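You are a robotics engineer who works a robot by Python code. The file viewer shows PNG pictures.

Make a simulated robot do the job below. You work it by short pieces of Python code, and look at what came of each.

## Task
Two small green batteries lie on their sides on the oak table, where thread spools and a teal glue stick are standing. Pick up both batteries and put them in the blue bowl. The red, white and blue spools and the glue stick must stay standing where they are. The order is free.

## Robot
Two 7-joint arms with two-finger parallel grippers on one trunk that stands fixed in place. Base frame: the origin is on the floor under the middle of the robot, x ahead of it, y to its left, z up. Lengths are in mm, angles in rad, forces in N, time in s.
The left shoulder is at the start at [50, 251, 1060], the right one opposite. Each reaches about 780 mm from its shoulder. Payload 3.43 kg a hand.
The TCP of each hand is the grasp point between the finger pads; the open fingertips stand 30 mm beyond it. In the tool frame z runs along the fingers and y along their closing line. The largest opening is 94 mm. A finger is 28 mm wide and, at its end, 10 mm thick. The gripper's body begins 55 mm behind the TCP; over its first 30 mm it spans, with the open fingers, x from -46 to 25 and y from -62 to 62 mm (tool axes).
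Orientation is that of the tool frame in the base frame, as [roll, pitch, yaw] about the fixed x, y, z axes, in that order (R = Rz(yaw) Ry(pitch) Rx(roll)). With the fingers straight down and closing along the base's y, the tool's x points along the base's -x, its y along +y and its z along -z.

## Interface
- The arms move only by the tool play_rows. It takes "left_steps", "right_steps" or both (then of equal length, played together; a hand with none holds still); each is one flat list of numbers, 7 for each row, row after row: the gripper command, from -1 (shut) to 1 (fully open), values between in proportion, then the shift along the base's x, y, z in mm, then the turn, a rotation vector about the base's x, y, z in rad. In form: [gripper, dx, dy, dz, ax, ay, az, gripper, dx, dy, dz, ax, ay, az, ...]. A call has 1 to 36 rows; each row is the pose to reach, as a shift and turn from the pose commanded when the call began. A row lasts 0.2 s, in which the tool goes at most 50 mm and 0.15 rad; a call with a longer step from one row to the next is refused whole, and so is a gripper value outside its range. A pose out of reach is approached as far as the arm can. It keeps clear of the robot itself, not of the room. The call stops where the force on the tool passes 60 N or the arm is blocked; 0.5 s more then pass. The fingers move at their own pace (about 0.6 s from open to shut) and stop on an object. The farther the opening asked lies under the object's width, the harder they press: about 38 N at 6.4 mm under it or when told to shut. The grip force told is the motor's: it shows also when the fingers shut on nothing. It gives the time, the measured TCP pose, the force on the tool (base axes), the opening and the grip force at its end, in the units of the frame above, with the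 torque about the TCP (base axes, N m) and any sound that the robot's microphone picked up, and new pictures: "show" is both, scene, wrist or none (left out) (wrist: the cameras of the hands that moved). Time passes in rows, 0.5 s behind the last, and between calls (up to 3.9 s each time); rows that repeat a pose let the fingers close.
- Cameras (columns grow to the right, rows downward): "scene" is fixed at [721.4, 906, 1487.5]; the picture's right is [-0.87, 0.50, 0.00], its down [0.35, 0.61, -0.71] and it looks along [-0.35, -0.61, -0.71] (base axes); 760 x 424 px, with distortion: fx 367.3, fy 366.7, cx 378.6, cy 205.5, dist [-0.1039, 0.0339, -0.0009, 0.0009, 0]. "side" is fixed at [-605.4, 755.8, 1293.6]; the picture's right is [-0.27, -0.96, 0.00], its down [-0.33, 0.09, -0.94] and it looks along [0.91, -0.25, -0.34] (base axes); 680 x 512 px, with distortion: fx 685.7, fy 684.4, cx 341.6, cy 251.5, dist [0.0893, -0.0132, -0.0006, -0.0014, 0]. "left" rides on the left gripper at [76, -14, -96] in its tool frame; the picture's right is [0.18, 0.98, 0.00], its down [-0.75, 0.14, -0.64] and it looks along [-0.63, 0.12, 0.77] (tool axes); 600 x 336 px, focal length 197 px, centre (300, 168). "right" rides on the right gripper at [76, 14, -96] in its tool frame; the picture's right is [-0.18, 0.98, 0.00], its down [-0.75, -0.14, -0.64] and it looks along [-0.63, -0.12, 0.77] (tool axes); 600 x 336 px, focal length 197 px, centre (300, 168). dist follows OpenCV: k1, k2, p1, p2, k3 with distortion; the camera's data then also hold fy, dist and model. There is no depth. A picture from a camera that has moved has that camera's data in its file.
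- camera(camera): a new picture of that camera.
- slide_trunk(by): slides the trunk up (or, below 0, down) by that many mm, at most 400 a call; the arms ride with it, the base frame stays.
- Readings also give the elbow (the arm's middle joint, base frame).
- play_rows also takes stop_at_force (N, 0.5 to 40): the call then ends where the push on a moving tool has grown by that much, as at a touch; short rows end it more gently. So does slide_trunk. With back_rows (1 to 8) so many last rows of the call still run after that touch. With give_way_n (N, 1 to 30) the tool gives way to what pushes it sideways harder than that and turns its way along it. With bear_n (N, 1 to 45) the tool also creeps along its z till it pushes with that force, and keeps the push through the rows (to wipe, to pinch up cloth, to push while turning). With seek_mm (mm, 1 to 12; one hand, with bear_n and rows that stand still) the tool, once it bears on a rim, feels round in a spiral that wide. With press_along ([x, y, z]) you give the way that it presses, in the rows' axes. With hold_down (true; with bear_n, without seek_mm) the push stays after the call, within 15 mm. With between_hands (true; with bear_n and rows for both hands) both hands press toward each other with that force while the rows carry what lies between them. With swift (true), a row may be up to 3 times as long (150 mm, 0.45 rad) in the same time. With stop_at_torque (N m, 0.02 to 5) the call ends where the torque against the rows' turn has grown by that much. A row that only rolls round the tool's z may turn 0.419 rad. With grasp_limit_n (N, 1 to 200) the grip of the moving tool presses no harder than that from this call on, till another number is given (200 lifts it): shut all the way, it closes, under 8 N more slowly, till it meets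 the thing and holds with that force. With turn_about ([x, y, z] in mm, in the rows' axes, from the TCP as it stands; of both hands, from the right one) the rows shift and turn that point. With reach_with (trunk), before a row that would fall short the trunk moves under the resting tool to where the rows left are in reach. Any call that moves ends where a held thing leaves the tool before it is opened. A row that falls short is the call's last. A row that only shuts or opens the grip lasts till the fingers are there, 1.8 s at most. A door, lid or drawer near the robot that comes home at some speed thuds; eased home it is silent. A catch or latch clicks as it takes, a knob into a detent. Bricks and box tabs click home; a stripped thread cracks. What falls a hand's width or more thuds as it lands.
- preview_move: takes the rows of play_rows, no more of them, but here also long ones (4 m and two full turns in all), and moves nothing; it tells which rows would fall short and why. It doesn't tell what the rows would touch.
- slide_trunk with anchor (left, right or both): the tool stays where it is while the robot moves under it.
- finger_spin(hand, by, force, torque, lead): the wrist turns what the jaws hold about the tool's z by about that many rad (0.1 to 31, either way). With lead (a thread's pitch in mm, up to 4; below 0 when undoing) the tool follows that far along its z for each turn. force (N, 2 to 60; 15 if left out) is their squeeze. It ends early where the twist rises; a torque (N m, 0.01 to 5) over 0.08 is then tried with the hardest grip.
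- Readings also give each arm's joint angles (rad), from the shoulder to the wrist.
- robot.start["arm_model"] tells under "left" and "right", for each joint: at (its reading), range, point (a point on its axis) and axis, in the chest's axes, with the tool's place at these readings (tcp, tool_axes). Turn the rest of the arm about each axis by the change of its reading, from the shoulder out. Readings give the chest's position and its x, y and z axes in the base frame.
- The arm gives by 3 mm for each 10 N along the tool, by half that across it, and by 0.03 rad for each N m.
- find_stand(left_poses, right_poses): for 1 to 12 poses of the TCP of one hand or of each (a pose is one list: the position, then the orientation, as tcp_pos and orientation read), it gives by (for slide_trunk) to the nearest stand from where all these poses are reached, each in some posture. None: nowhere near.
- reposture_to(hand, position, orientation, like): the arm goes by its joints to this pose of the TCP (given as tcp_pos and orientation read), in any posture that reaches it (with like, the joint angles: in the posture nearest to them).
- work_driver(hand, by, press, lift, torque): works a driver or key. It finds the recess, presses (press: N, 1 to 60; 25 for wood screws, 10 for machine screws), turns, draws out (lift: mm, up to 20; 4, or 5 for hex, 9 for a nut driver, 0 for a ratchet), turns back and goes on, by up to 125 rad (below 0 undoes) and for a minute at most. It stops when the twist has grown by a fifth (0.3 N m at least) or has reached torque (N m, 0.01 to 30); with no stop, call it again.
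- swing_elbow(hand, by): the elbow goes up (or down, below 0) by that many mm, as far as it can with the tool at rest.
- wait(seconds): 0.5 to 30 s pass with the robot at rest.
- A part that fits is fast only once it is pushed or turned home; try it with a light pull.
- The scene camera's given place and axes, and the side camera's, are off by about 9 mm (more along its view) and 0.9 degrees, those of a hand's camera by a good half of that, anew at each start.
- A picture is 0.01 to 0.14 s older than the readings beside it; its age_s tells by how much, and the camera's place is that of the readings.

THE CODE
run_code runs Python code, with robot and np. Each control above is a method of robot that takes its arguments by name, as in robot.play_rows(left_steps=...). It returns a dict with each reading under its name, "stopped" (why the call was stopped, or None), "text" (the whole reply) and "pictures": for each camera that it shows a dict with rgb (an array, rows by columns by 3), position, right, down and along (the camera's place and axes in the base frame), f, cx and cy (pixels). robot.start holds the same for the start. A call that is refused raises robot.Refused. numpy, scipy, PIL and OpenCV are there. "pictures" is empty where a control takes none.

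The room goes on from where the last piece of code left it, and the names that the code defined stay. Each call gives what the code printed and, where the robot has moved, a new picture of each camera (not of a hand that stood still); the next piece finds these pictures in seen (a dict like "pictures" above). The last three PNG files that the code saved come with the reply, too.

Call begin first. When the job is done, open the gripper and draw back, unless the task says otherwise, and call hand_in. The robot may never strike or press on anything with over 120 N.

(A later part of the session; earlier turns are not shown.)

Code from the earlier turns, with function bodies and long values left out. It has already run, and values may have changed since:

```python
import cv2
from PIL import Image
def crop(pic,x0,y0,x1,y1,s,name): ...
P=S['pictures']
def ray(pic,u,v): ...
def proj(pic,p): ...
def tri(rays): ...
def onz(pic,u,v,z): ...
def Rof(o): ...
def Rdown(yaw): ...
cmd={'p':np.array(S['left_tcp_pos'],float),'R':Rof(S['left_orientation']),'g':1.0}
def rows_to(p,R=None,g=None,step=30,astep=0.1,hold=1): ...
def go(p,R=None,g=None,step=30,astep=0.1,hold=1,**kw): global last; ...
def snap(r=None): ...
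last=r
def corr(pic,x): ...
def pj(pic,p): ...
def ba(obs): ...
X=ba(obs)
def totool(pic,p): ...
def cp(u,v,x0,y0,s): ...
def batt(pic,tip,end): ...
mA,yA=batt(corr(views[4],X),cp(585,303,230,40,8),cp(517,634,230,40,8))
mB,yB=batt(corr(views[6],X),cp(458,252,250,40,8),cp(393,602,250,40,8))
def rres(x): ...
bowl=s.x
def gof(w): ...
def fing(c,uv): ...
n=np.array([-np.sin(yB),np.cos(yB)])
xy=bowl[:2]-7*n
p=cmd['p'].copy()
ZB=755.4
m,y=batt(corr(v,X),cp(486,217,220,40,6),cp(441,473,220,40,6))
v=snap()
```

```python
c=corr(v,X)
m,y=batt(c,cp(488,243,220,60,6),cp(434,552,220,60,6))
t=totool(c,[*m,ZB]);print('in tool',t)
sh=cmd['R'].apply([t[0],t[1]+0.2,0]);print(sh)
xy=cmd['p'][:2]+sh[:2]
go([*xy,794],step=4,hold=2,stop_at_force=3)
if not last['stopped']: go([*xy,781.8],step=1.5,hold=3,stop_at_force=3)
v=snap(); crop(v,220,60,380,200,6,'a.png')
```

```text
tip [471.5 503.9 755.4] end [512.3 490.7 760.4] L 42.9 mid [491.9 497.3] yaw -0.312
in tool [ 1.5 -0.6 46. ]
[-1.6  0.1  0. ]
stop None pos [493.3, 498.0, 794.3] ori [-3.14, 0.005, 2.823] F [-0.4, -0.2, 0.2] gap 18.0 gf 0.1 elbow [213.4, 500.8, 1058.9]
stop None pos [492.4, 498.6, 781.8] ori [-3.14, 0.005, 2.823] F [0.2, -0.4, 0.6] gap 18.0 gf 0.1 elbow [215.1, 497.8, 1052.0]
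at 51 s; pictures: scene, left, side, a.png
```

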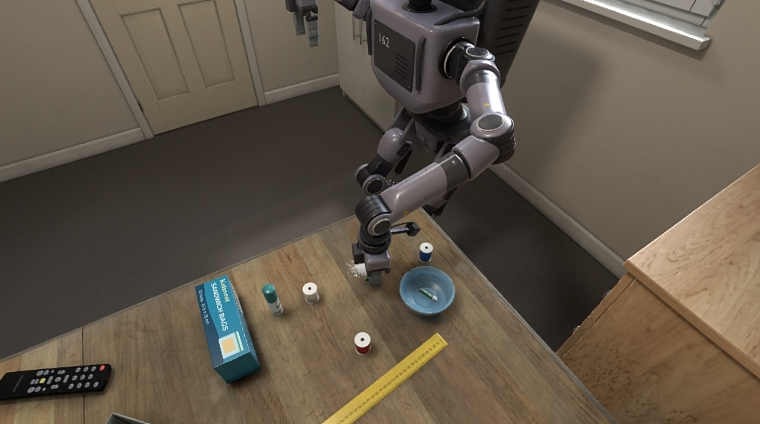

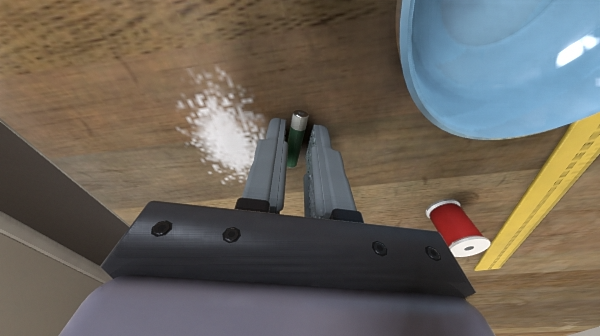

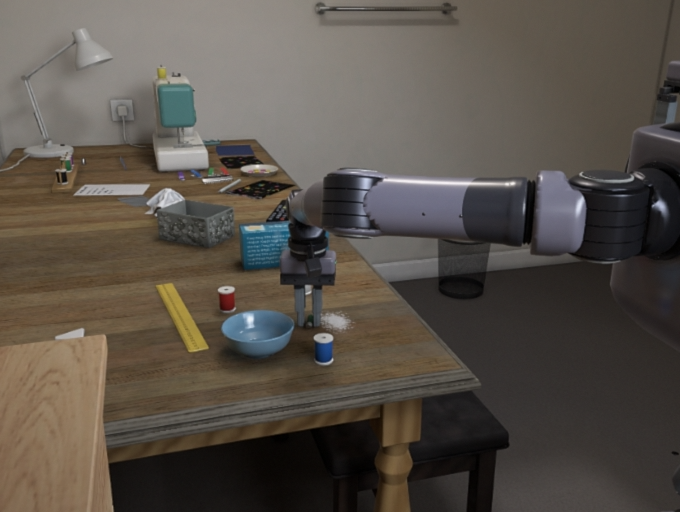

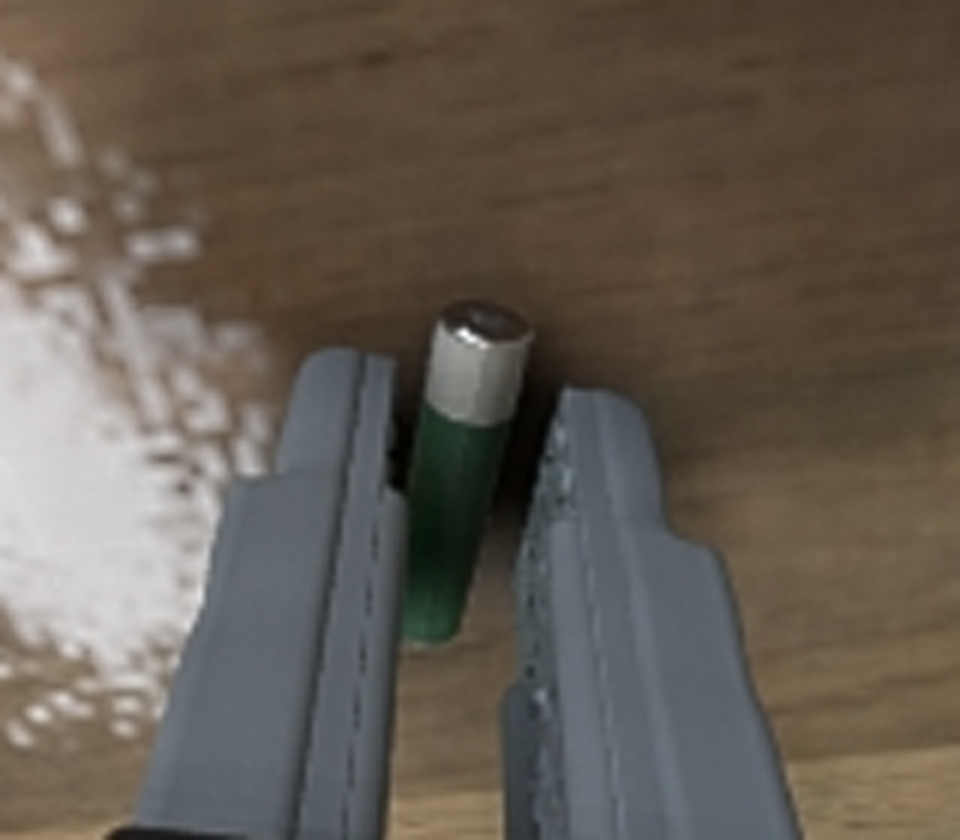

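```python
p=cmd['p'].copy()
go(p,g=-1,hold=8,grasp_limit_n=15)
if 6<last['left_finger_gap']<13:
    go([p[0],p[1],800],step=6,hold=0)
    go([p[0],p[1],865],step=20,hold=2)
    v=snap(); crop(v,220,40,380,180,6,'a.png')
    if 6<last['left_finger_gap']<13:
        xy=bowl[:2]+16*n
        go([*xy,865],Rdown(yB),step=20,astep=0.08,hold=3)
        go([*xy,825],step=10,hold=3,stop_at_force=3)
v=snap(); crop(v,200,30,400,210,5,'b.png')
```

```text
stop None pos [492.5, 498.6, 781.9] ori [-3.14, 0.005, 2.823] F [-0.2, 0.1, 0.0] gap 8.7 gf 20.1 elbow [215.1, 497.8, 1052.0]
stop None pos [493.3, 497.0, 798.9] ori [3.141, 0.002, 2.821] F [0.1, -0.3, -0.1] gap 5.8 gf 0.1 elbow [213.7, 500.1, 1060.0]
stop stopped in row 2 (left hand): the held thing left the tool; the commanded pose is now the measured one pos [492.3, 496.9, 799.2] ori [-3.14, 0.0, 2.821] F [0.4, 0.0, -0.1] gap 0.0 gf 30.0 elbow [213.4, 503.9, 1056.6]
at 57 s; pictures: scene, left, side, a.png, b.png
```

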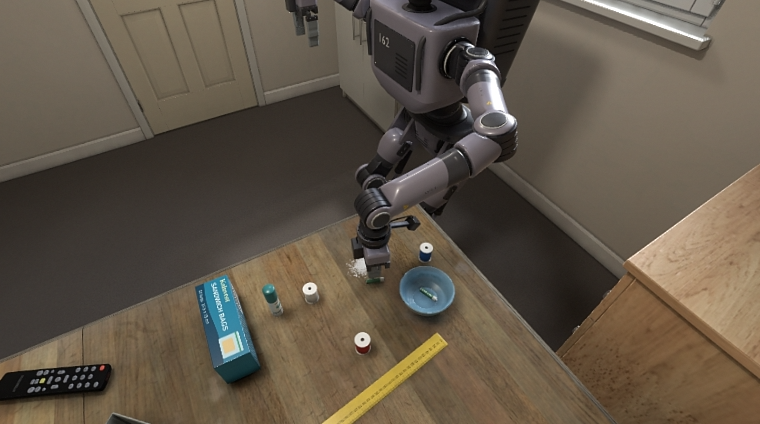

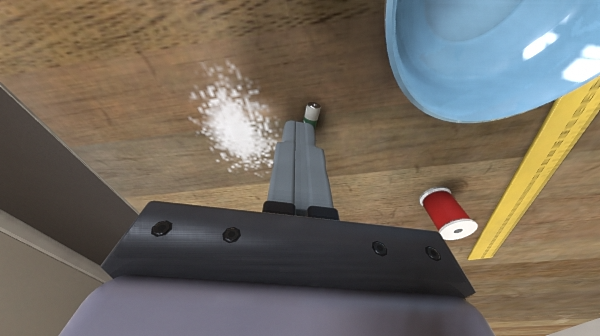

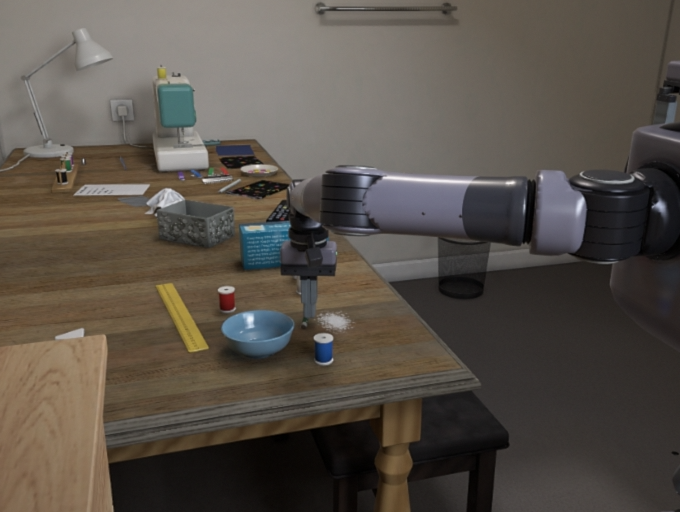

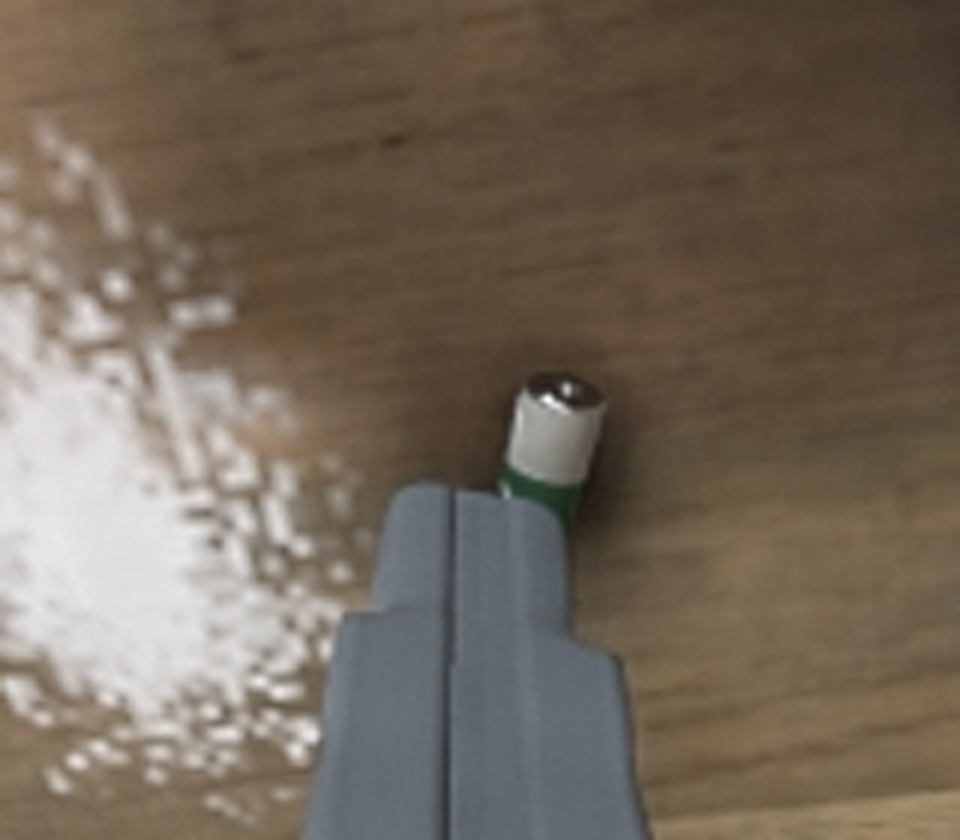

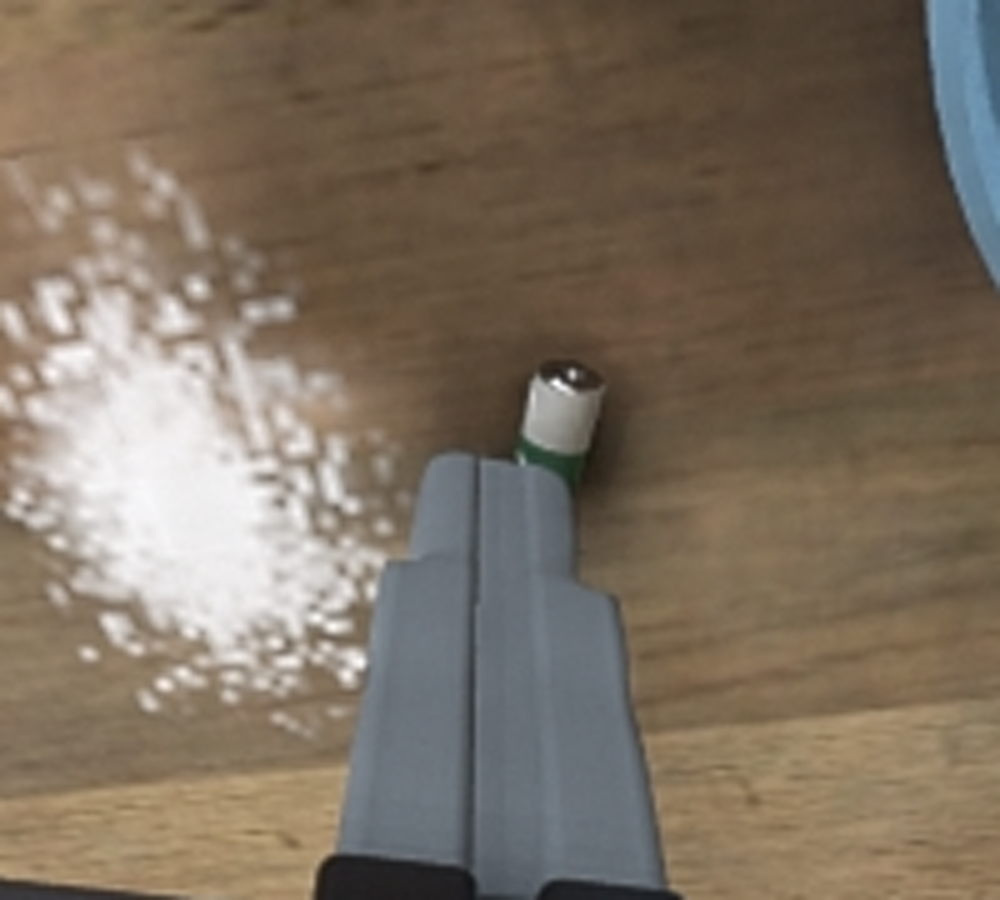

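```python
print(last['text'])
p=cmd['p'].copy()
go([p[0]+3,p[1]+8,808],Rdown(yA),g=gof(22),step=6,hold=6)
v=snap(); crop(v,220,60,380,200,6,'a.png')
```

```text
time: 56.5
left_tcp_pos: [492.3, 496.9, 799.2]
left_orientation: [-3.14, 0.0, 2.821]
left_wrist_force: [0.4, 0.0, -0.1]
left_ft_torque: [0.01, -0.03, 0.0]
left_finger_gap: 0.0
left_gripper_force: 30.0
left_joint angles: [1.571, 1.061, -1.845, 1.164, 1.682, -1.321, -0.232]
left_elbow: [213.4, 503.9, 1056.6]
right_tcp_pos: [360.6, -134.8, 1099.9]
right_orientation: [3.141, 0.001, 3.141]
right_wrist_force: [0.8, 0.4, -0.5]
right_ft_torque: [0.0, 0.0, 0.0]
right_finger_gap: 94.1
right_gripper_force: 0.1
right_joint angles: [2.182, 0.571, -1.546, 1.775, -0.984, 1.798, -1.862]
right_elbow: [262.9, -397.6, 1215.0]
left joints allow a turn about the tool's z of: [2.793, -3.142]
trunk travel left (down, up): [-279.0, 152.0]
chest position: [-0.3, -1.0, 1062.5]
chest axes: [[1.0, 0.0, -0.0002], [0.0, 1.0, -0.0001], [0.0002, 0.0001, 1.0]]
stops so far: 1
stopped in row 2 (left hand): the held thing left the tool; the commanded pose is now the measured one
stop None pos [495.9, 503.8, 807.4] ori [-3.14, 0.0, 2.821] F [0.2, -0.5, 0.6] gap 22.1 gf 0.1 elbow [215.5, 500.4, 1061.4]
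at 59 s; pictures: scene, left, side, a.png
```

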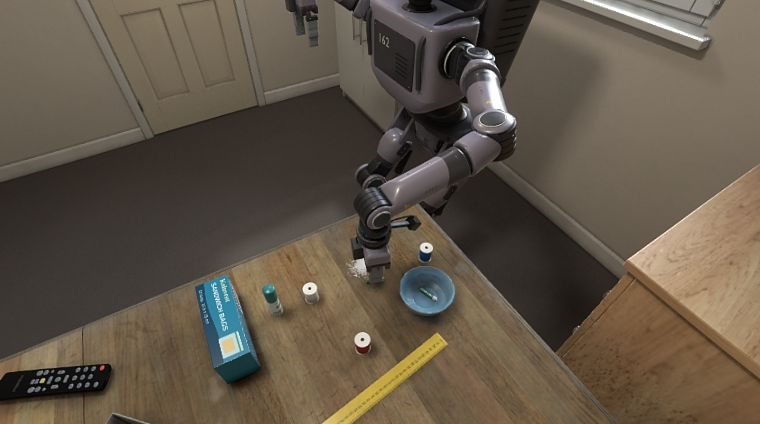

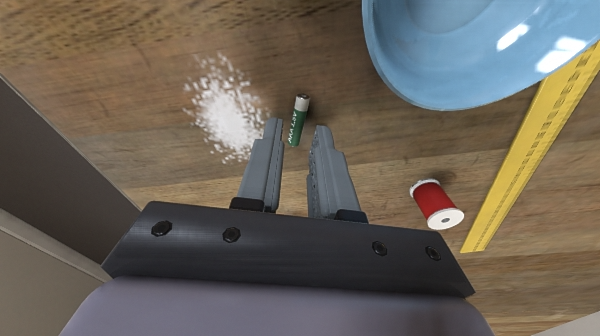

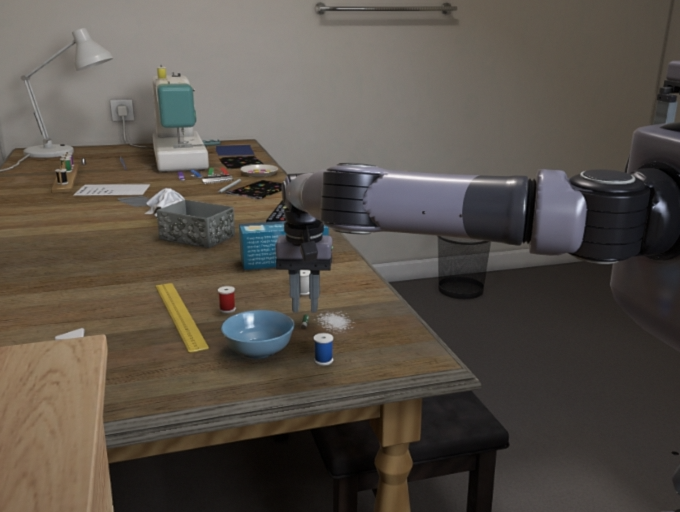

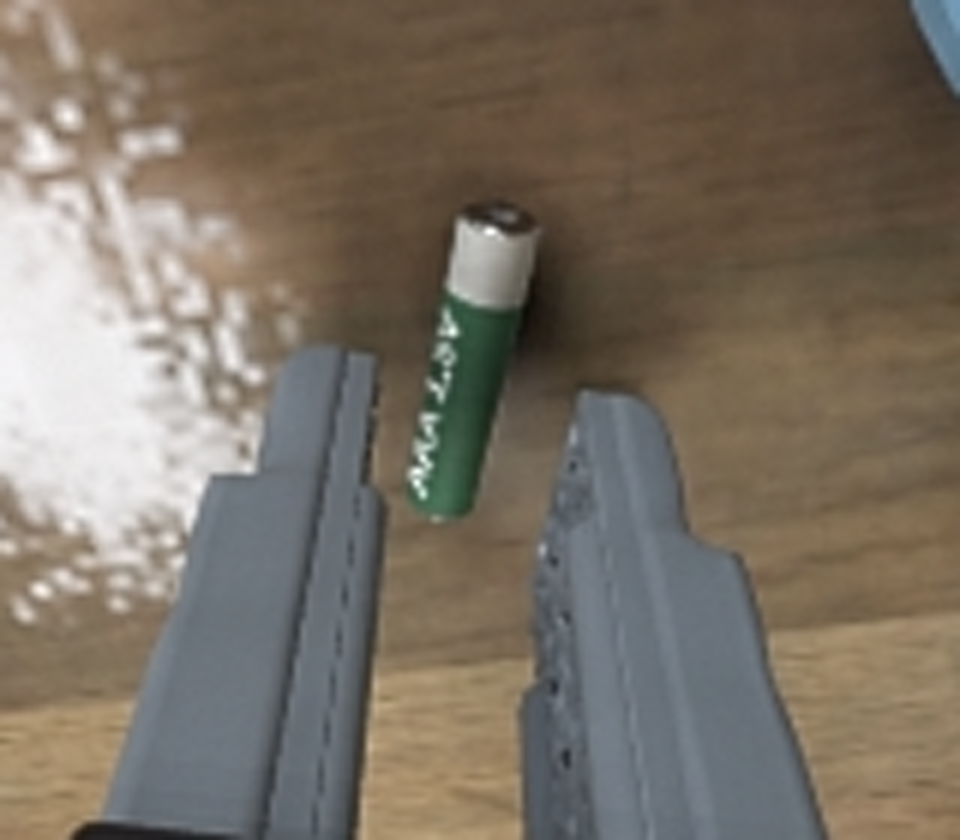

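```python
c=corr(v,X)
m,y=batt(c,cp(502,217,220,60,6),cp(437,522,220,60,6))
t=totool(c,[*m,ZB]);print('in tool',t)
sh=cmd['R'].apply([t[0],t[1]+0.2,0]);print(sh)
xy=cmd['p'][:2]+sh[:2]
go([*xy,794],Rdown(y),step=5,hold=2,stop_at_force=4)
if not last['stopped']: go([*xy,785],step=3,hold=1,stop_at_force=4)
if not last['stopped']: go([*xy,775],step=0.7,hold=1,stop_at_force=3)
v=snap(); crop(v,220,60,380,200,6,'a.png')
```

```text
tip [475.1 512.7 755.4] end [516.2 497.8 760.4] L 43.8 mid [495.7 505.3] yaw -0.347
in tool [ 0.7  1.4 52. ]
[-0.2  1.7  0. ]
stop None pos [495.4, 506.0, 795.5] ori [-3.14, -0.001, 2.8] F [0.1, -0.1, 0.2] gap 22.1 gf 0.1 elbow [213.8, 500.5, 1055.7]
stop None pos [495.8, 506.2, 786.3] ori [-3.14, -0.003, 2.8] F [0.7, 0.4, 0.5] gap 22.1 gf 0.1 elbow [218.2, 498.6, 1050.9]
stop stopped in row 13 (left hand): the force on the tool changed by as much as was asked; the commanded pose now lies on the row's line, as far along as the tool got pos [495.6, 506.5, 779.4] ori [-3.14, -0.001, 2.8] F [-0.4, 0.2, 0.6] gap 22.1 gf 0.1 elbow [217.2, 498.2, 1047.3]
at 64 s; pictures: scene, left, side, a.png
```

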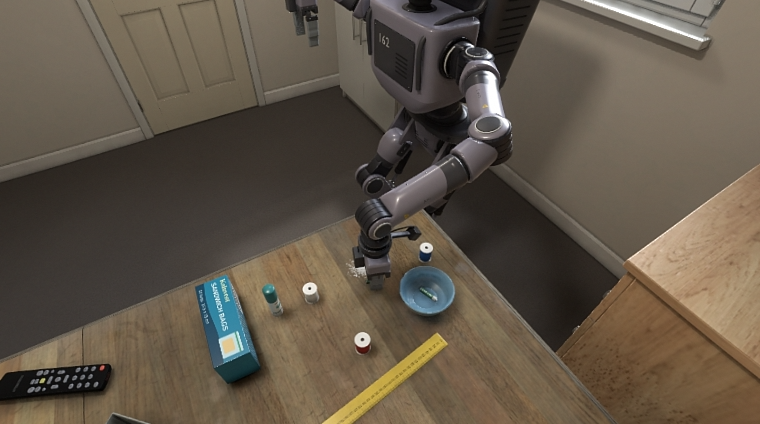

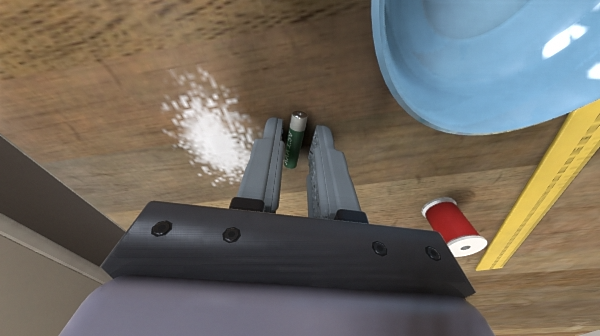

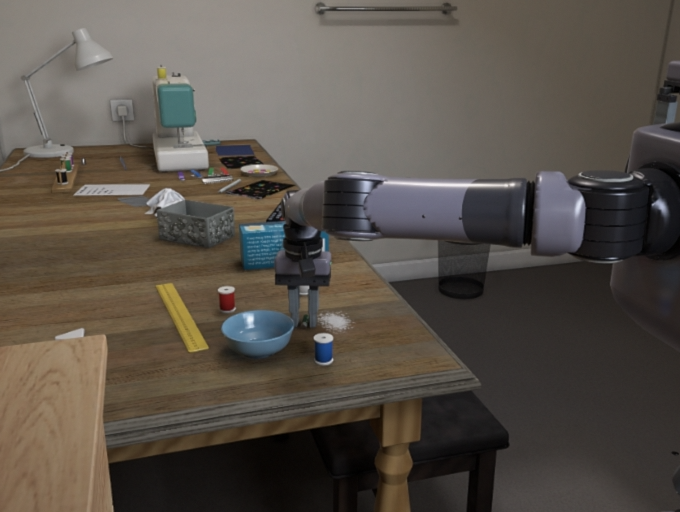

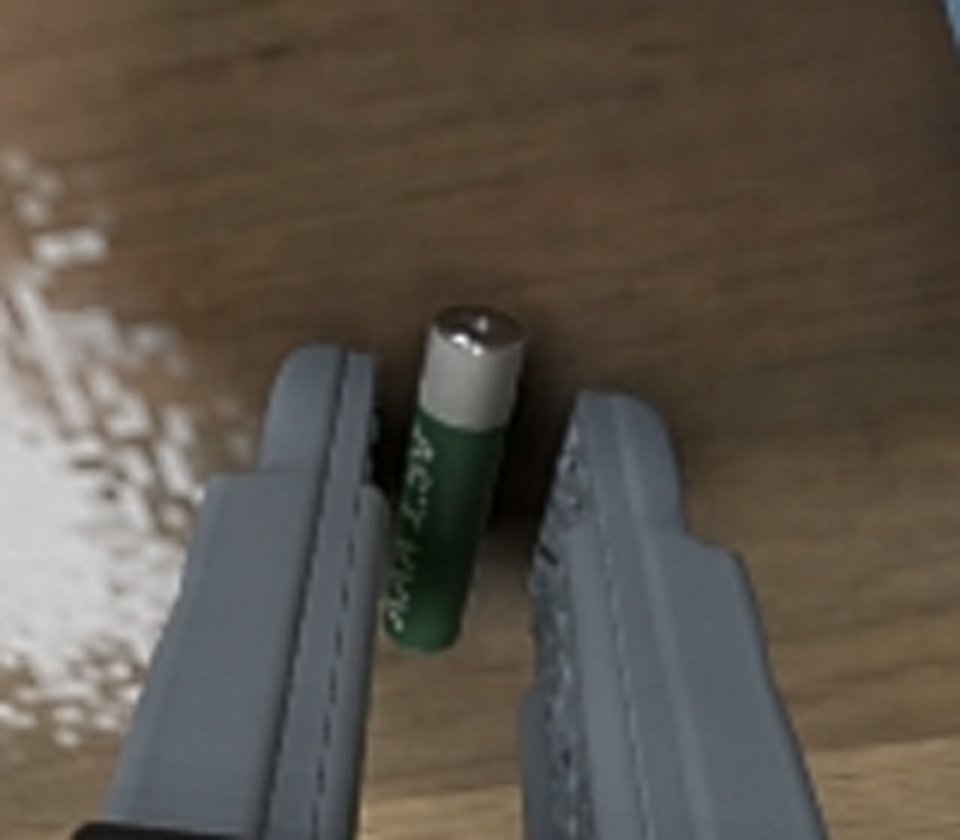

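```python
p=cmd['p'].copy()+cmd['R'].apply([0,-0.8,0]);p[2]+=0.3
go(p,hold=1)
go(p,g=-1,hold=8,grasp_limit_n=15)
if 6<last['left_finger_gap']<13:
    go([p[0],p[1],p[2]+12],step=2,hold=3)
    r=robot.wait(seconds=1.5);last=r;print(r['left_finger_gap'],r['left_gripper_force'])
v=snap(); crop(v,220,60,380,200,6,'a.png')
```

```text
stop None pos [495.7, 506.6, 779.4] ori [-3.14, -0.001, 2.8] F [0.1, -0.7, 0.4] gap 22.1 gf 0.0 elbow [217.2, 498.2, 1047.3]
stop None pos [495.7, 506.6, 779.6] ori [-3.14, -0.002, 2.793] F [-0.5, 0.3, 0.0] gap 9.1 gf 18.0 elbow [217.2, 498.2, 1047.3]
stop None pos [496.7, 505.5, 790.1] ori [-3.138, 0.0, 2.794] F [0.0, 0.0, -0.4] gap 9.1 gf 18.7 elbow [216.5, 501.2, 1054.1]
9.1 18.0
at 71 s; pictures: scene, left, side, a.png
```

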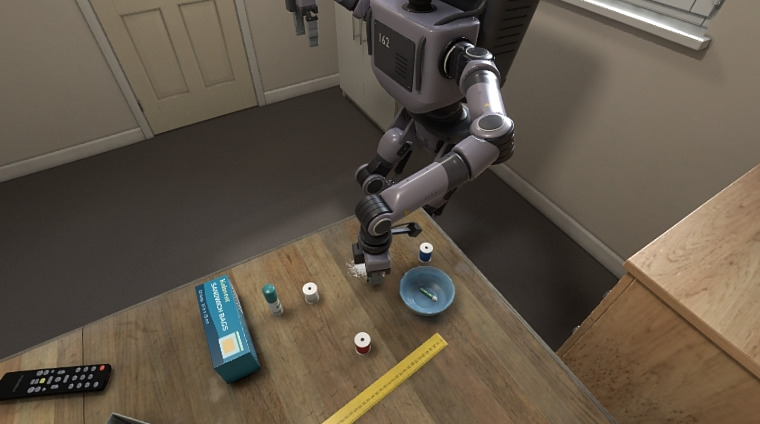

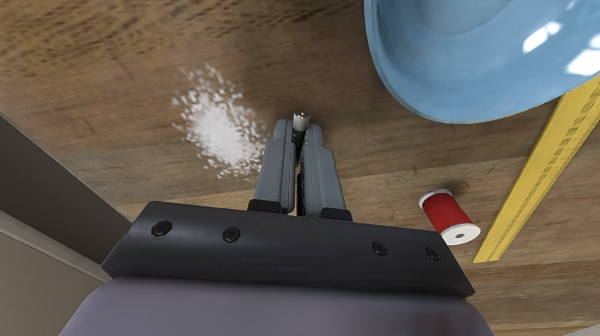

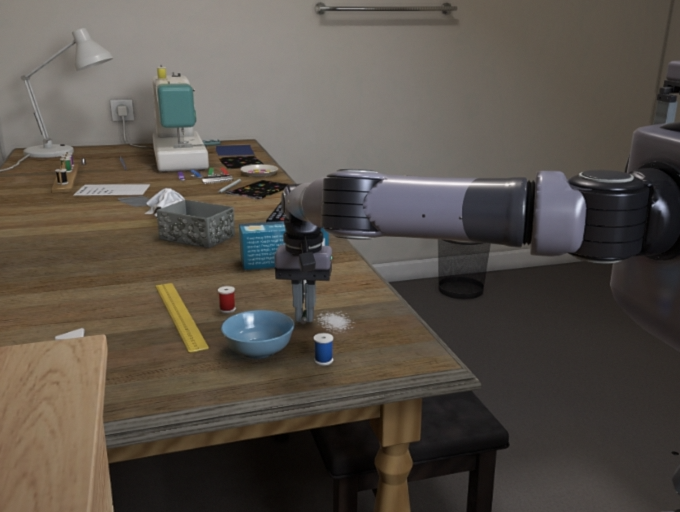

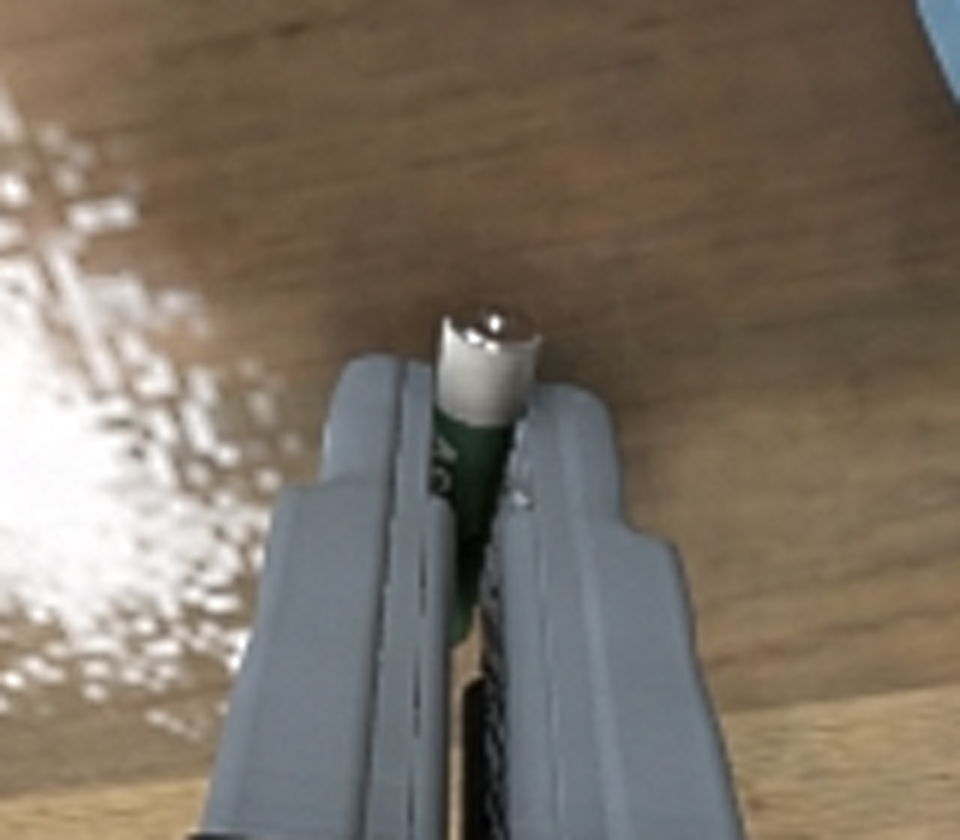

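```python
p=cmd['p'].copy()
ok=lambda: (not last['stopped']) and 8<last['left_finger_gap']<13
go([p[0],p[1],845],step=8,hold=1)
xy=bowl[:2]+16*n
if ok(): go([*xy,845],Rdown(yB),step=10,astep=0.06,hold=3)
if ok(): go([*xy,815],step=8,hold=3,stop_at_force=4)
v=snap(); crop(v,200,30,400,210,5,'b.png')
```

```text
stop None pos [492.9, 506.2, 844.6] ori [-3.138, 0.0, 2.794] F [-0.4, 0.0, -0.3] gap 9.1 gf 18.0 elbow [205.7, 505.8, 1069.7]
stop None pos [434.9, 607.0, 846.6] ori [3.137, 0.003, 1.91] F [-0.1, -0.3, 0.2] gap 9.1 gf 17.7 elbow [158.8, 529.7, 1067.2]
stop None pos [434.7, 607.0, 812.6] ori [3.137, 0.003, 1.912] F [0.2, 0.4, 0.2] gap 9.1 gf 18.2 elbow [161.2, 527.1, 1055.7]
at 78 s; pictures: scene, left, side, b.png
```

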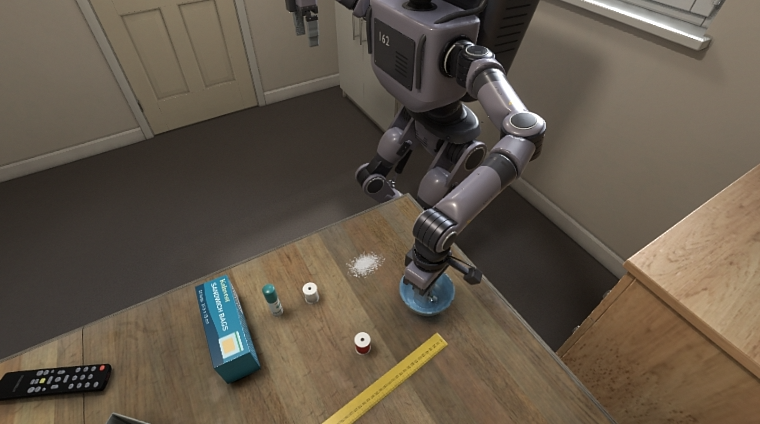

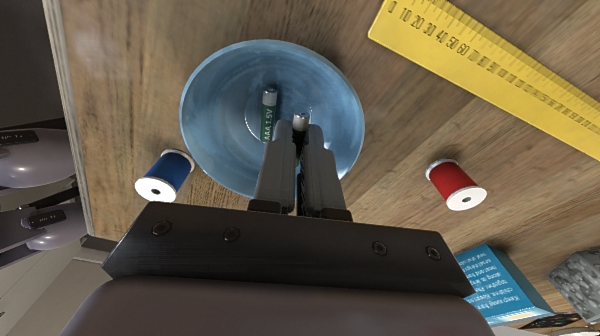

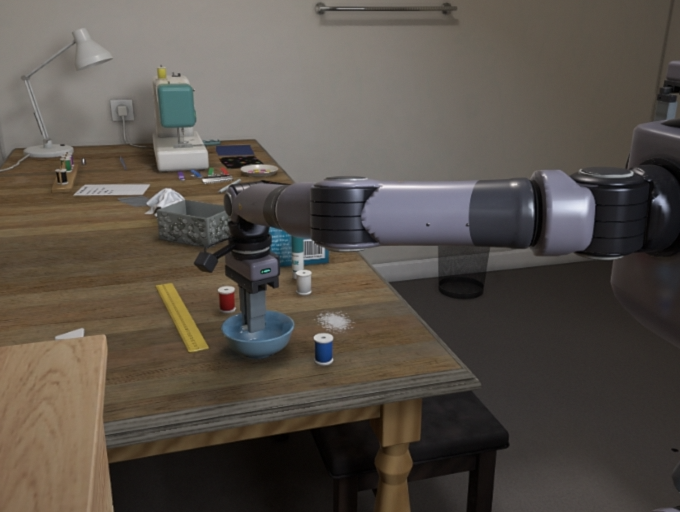

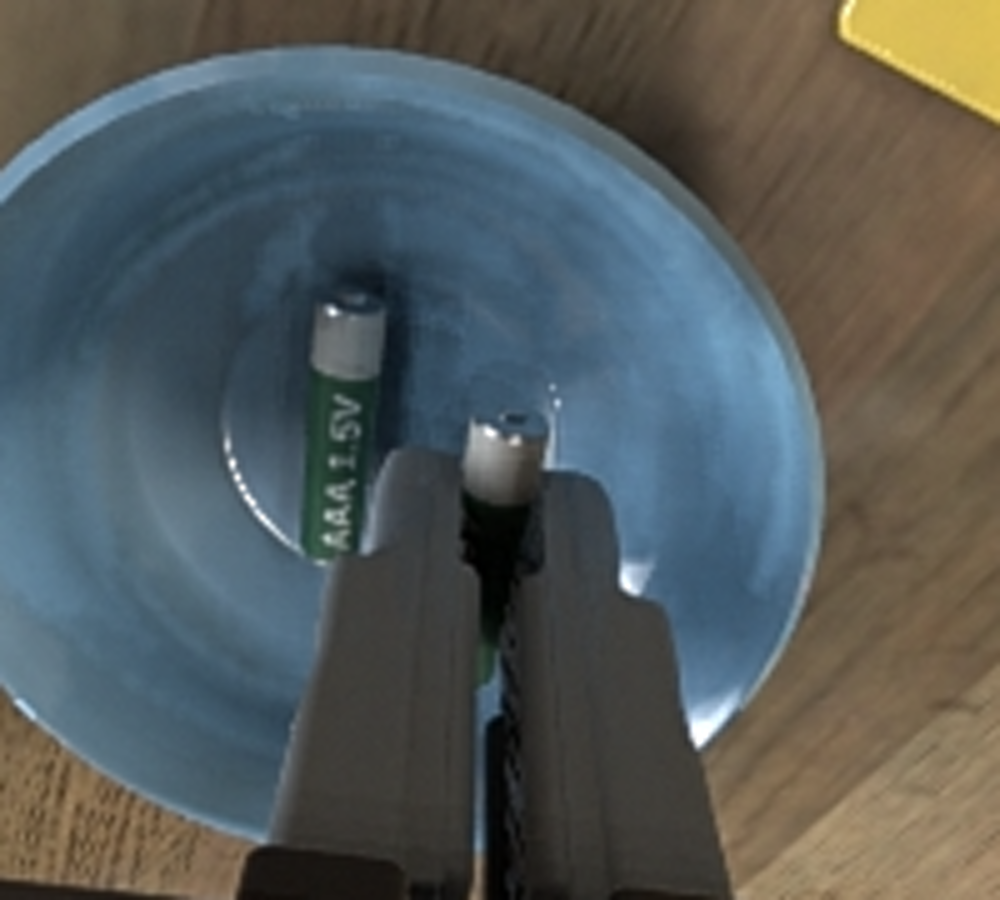

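```python
go([*xy,803],step=4,hold=1,stop_at_force=3)
if not last['stopped']: go([*xy,788],step=0.8,hold=1,stop_at_force=2.5)
p=cmd['p'].copy();p[2]+=2.0
go(p,hold=2)
v=snap(); crop(v,200,30,400,210,5,'a.png')
go(p,g=gof(15),hold=5)
go([p[0],p[1],815],step=5,hold=1)
go([p[0],p[1],870],step=15,hold=2)
print(last['text'].splitlines()[-3:])
v=snap(); crop(v,180,10,380,190,5,'b.png')
```

```text
stop None pos [434.5, 607.6, 803.4] ori [3.137, 0.003, 1.91] F [0.6, 0.0, -0.5] gap 9.1 gf 17.9 elbow [166.1, 525.2, 1050.4]
stop None pos [430.5, 606.1, 787.5] ori [3.137, 0.003, 1.912] F [0.0, 0.3, 0.3] gap 9.1 gf 17.8 elbow [167.1, 526.7, 1051.2]
stop None pos [434.0, 608.3, 788.5] ori [3.137, 0.003, 1.91] F [0.4, 0.3, -0.4] gap 9.1 gf 18.3 elbow [163.6, 525.9, 1048.9]
stop None pos [434.0, 608.2, 788.6] ori [3.137, 0.003, 1.91] F [-0.5, -0.2, 0.2] gap 15.3 gf 0.1 elbow [165.8, 526.4, 1053.2]
stop None pos [433.5, 607.8, 813.4] ori [3.137, 0.003, 1.912] F [0.1, 0.6, 0.5] gap 15.3 gf 0.0 elbow [159.9, 529.1, 1055.4]
stop None pos [432.5, 607.9, 872.5] ori [3.137, 0.003, 1.912] F [-0.7, -1.1, 0.4] gap 15.3 gf 0.1 elbow [153.6, 535.1, 1067.7]
['chest position: [0.9, 0.3, 1067.4]', 'chest axes: [[1.0, 0.0, -0.0001], [0.0, 1.0, -0.0001], [0.0001, 0.0001, 1.0]]', 'stops so far: 1']
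at 89 s; pictures: scene, left, side, a.png, b.png
```

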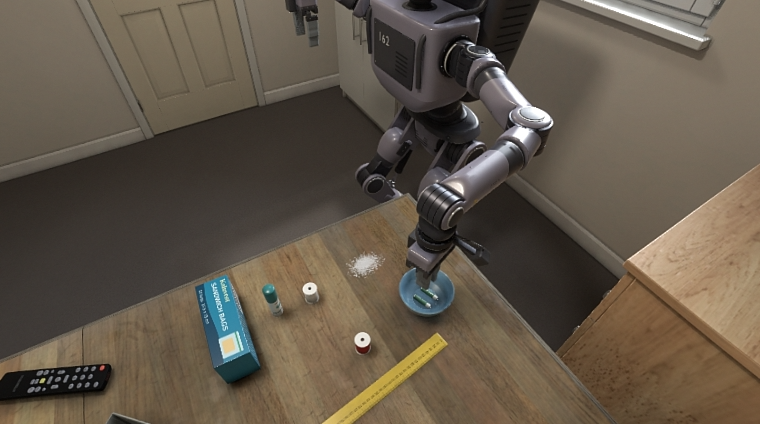

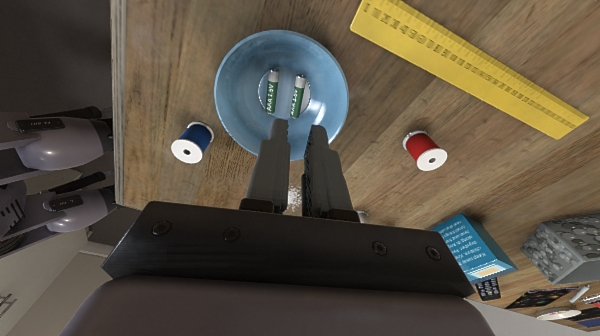

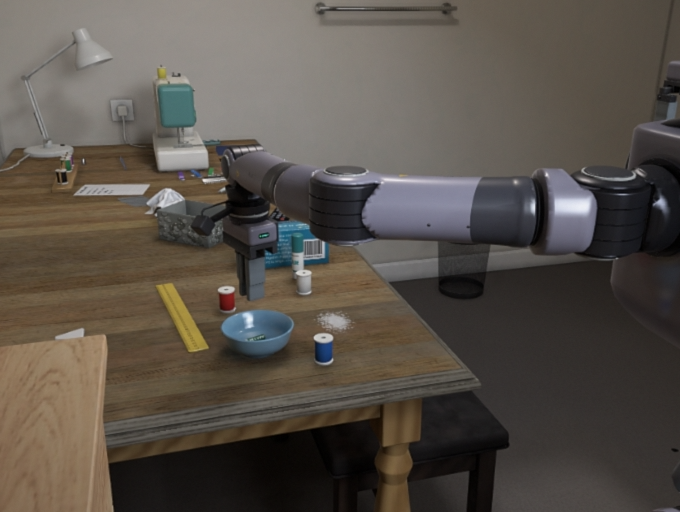

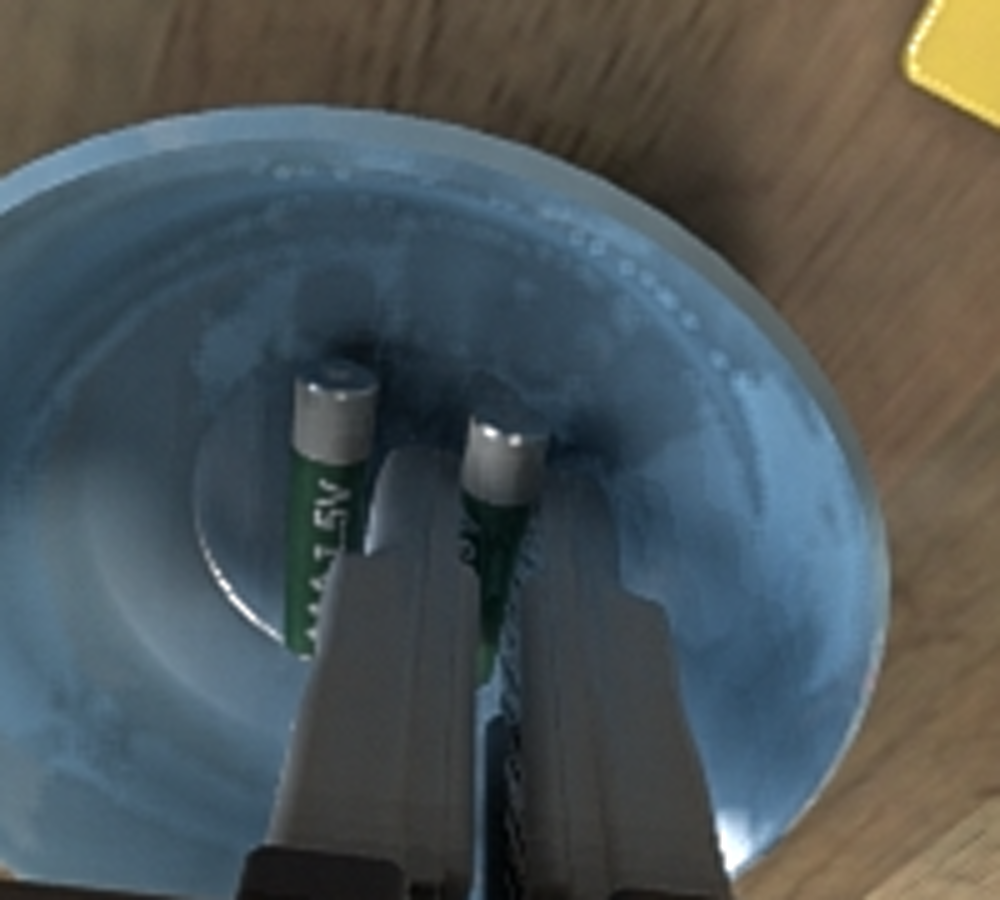

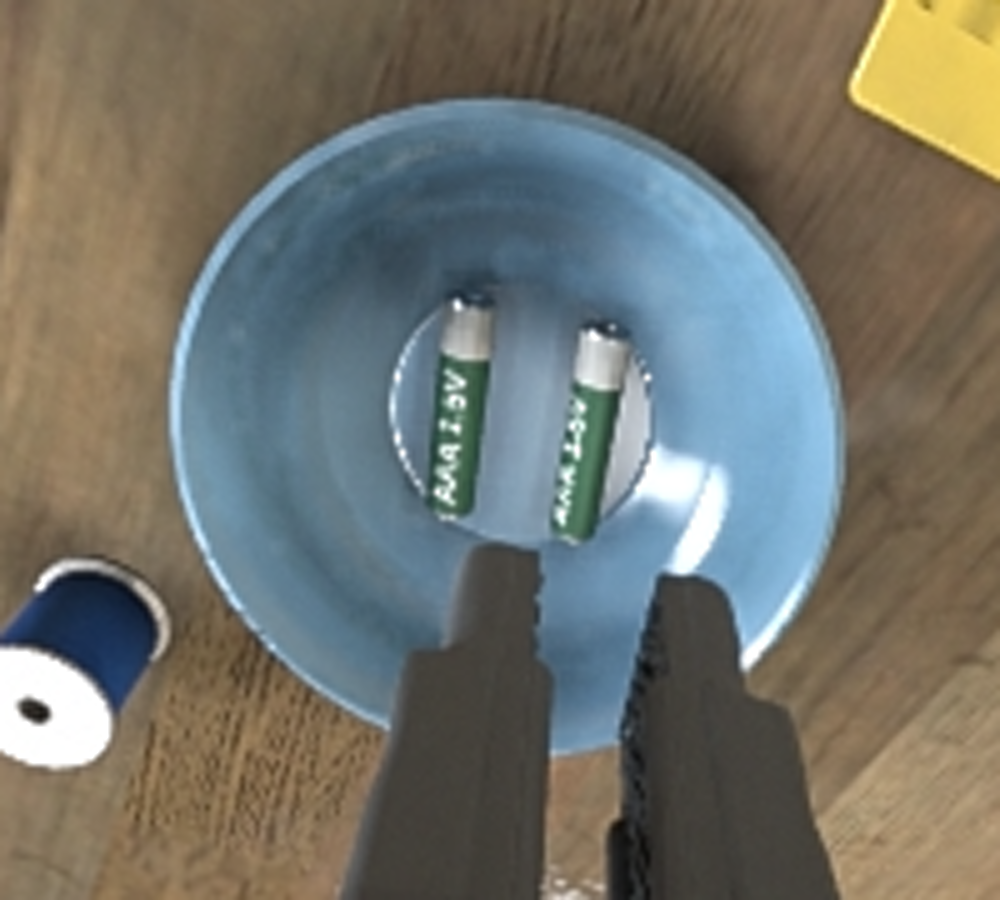

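```python
p=cmd['p'].copy()
go([p[0],p[1],950],g=1.0,step=25,hold=1)
go([320,450,1020],Rdown(0),step=25,hold=3)
robot.wait(seconds=1.5)
sc=robot.camera(camera='scene')['pictures']['scene'];sd=robot.camera(camera='side')['pictures']['side']
def pair(a,b,box,s,name):
    x0,y0,x1,y1=box
    im=np.vstack([a['rgb'][y0:y1,x0:x1],b['rgb'][y0:y1,x0:x1]]).astype(np.uint8)
    Image.fromarray(cv2.resize(im,None,fx=s,fy=s,interpolation=cv2.INTER_CUBIC)).save(name)
pair(P['scene'],sc,(230,230,500,370),4,'a.png');pair(P['side'],sd,(150,220,400,400),3,'b.png')
```

```text
stop None pos [432.1, 604.8, 953.2] ori [3.135, 0.003, 1.91] F [0.6, 0.0, 0.3] gap 93.9 gf 0.1 elbow [158.9, 527.1, 1090.8]
stop None pos [318.6, 450.2, 1019.8] ori [3.14, 0.004, 3.135] F [0.6, -0.3, 0.3] gap 93.9 gf 0.0 elbow [77.6, 545.7, 1084.3]
at 95 s; pictures: scene, left, side, a.png, b.png
```

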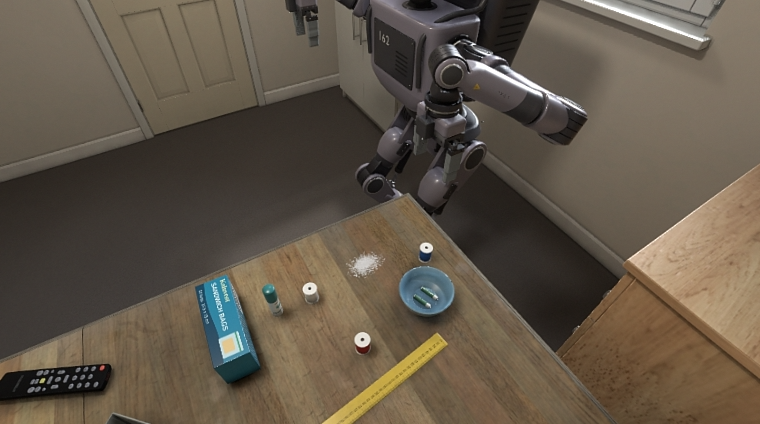

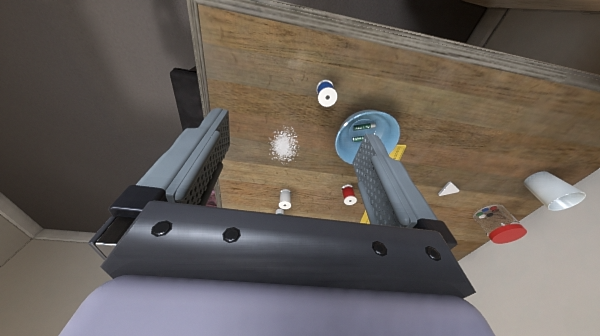

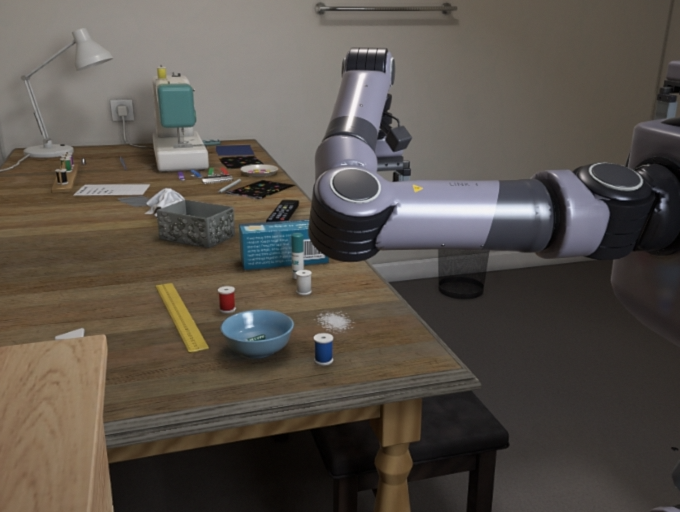

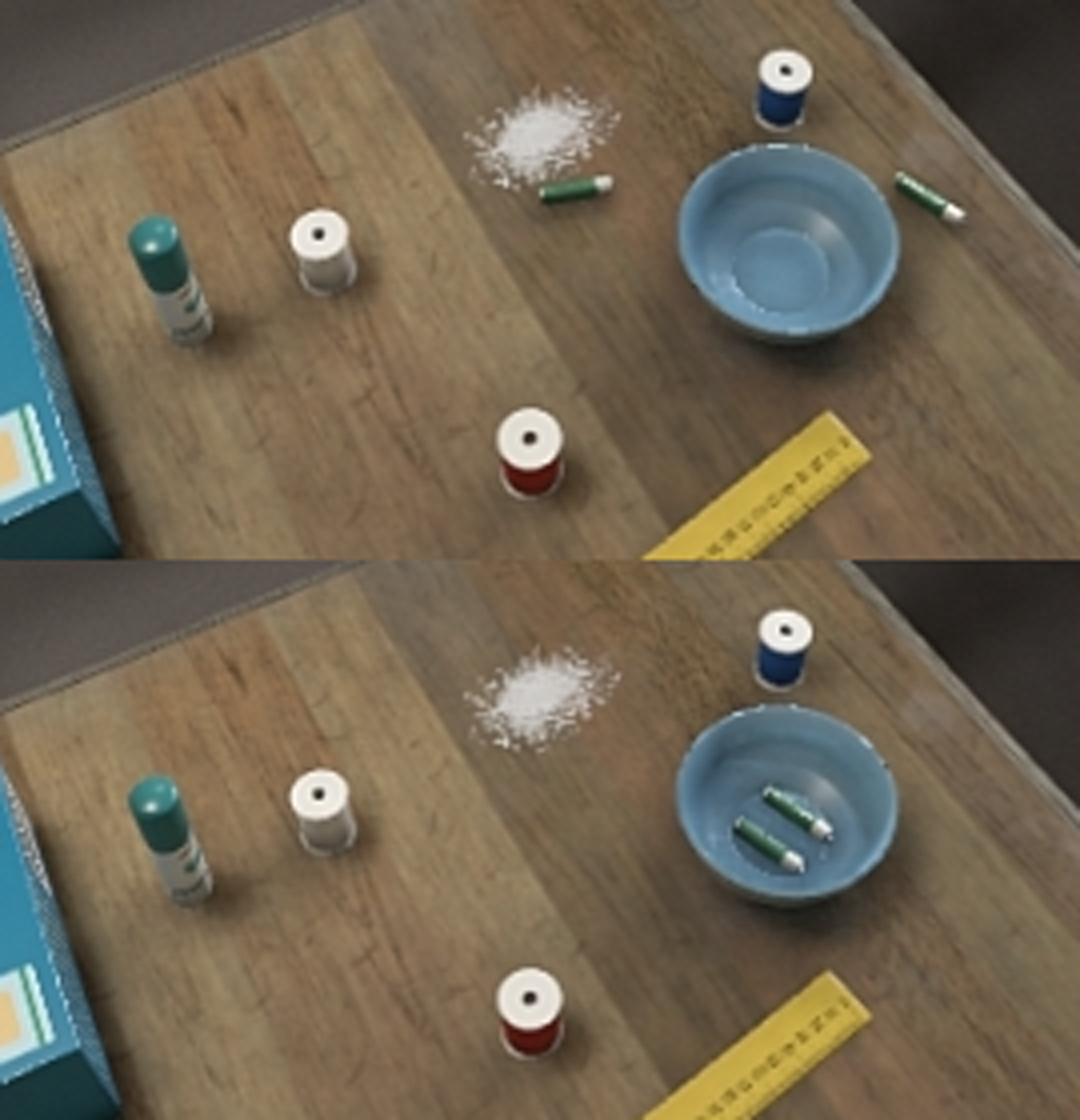

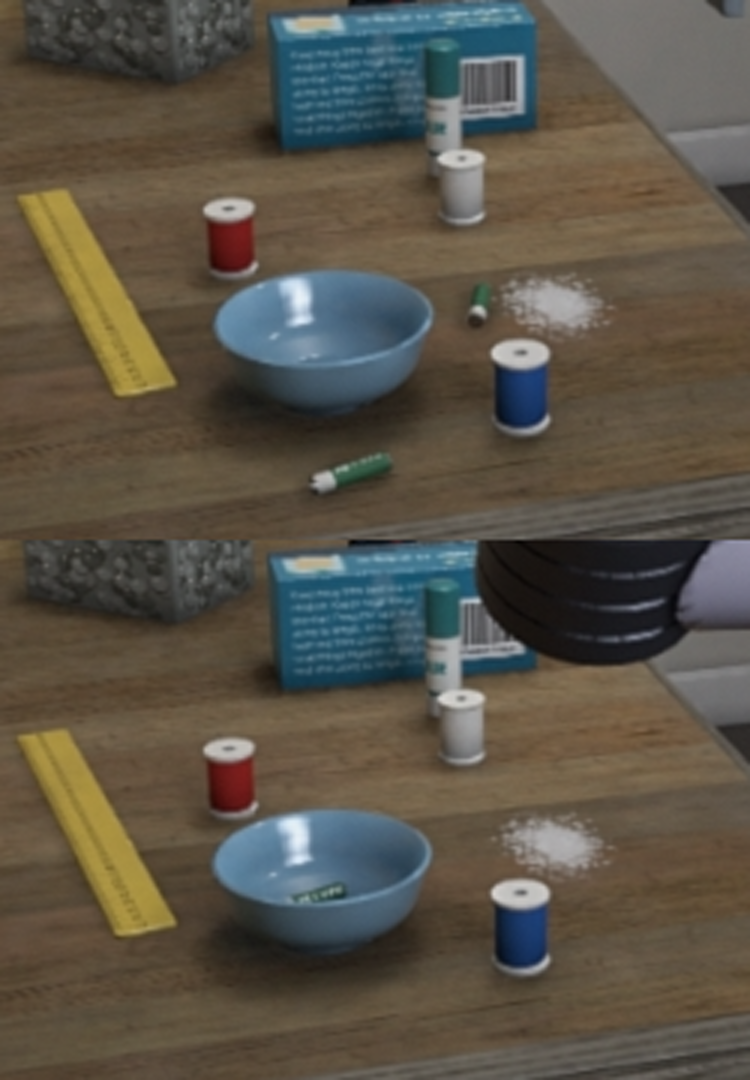

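Request:
hand_in()

```text
Handed in.
```

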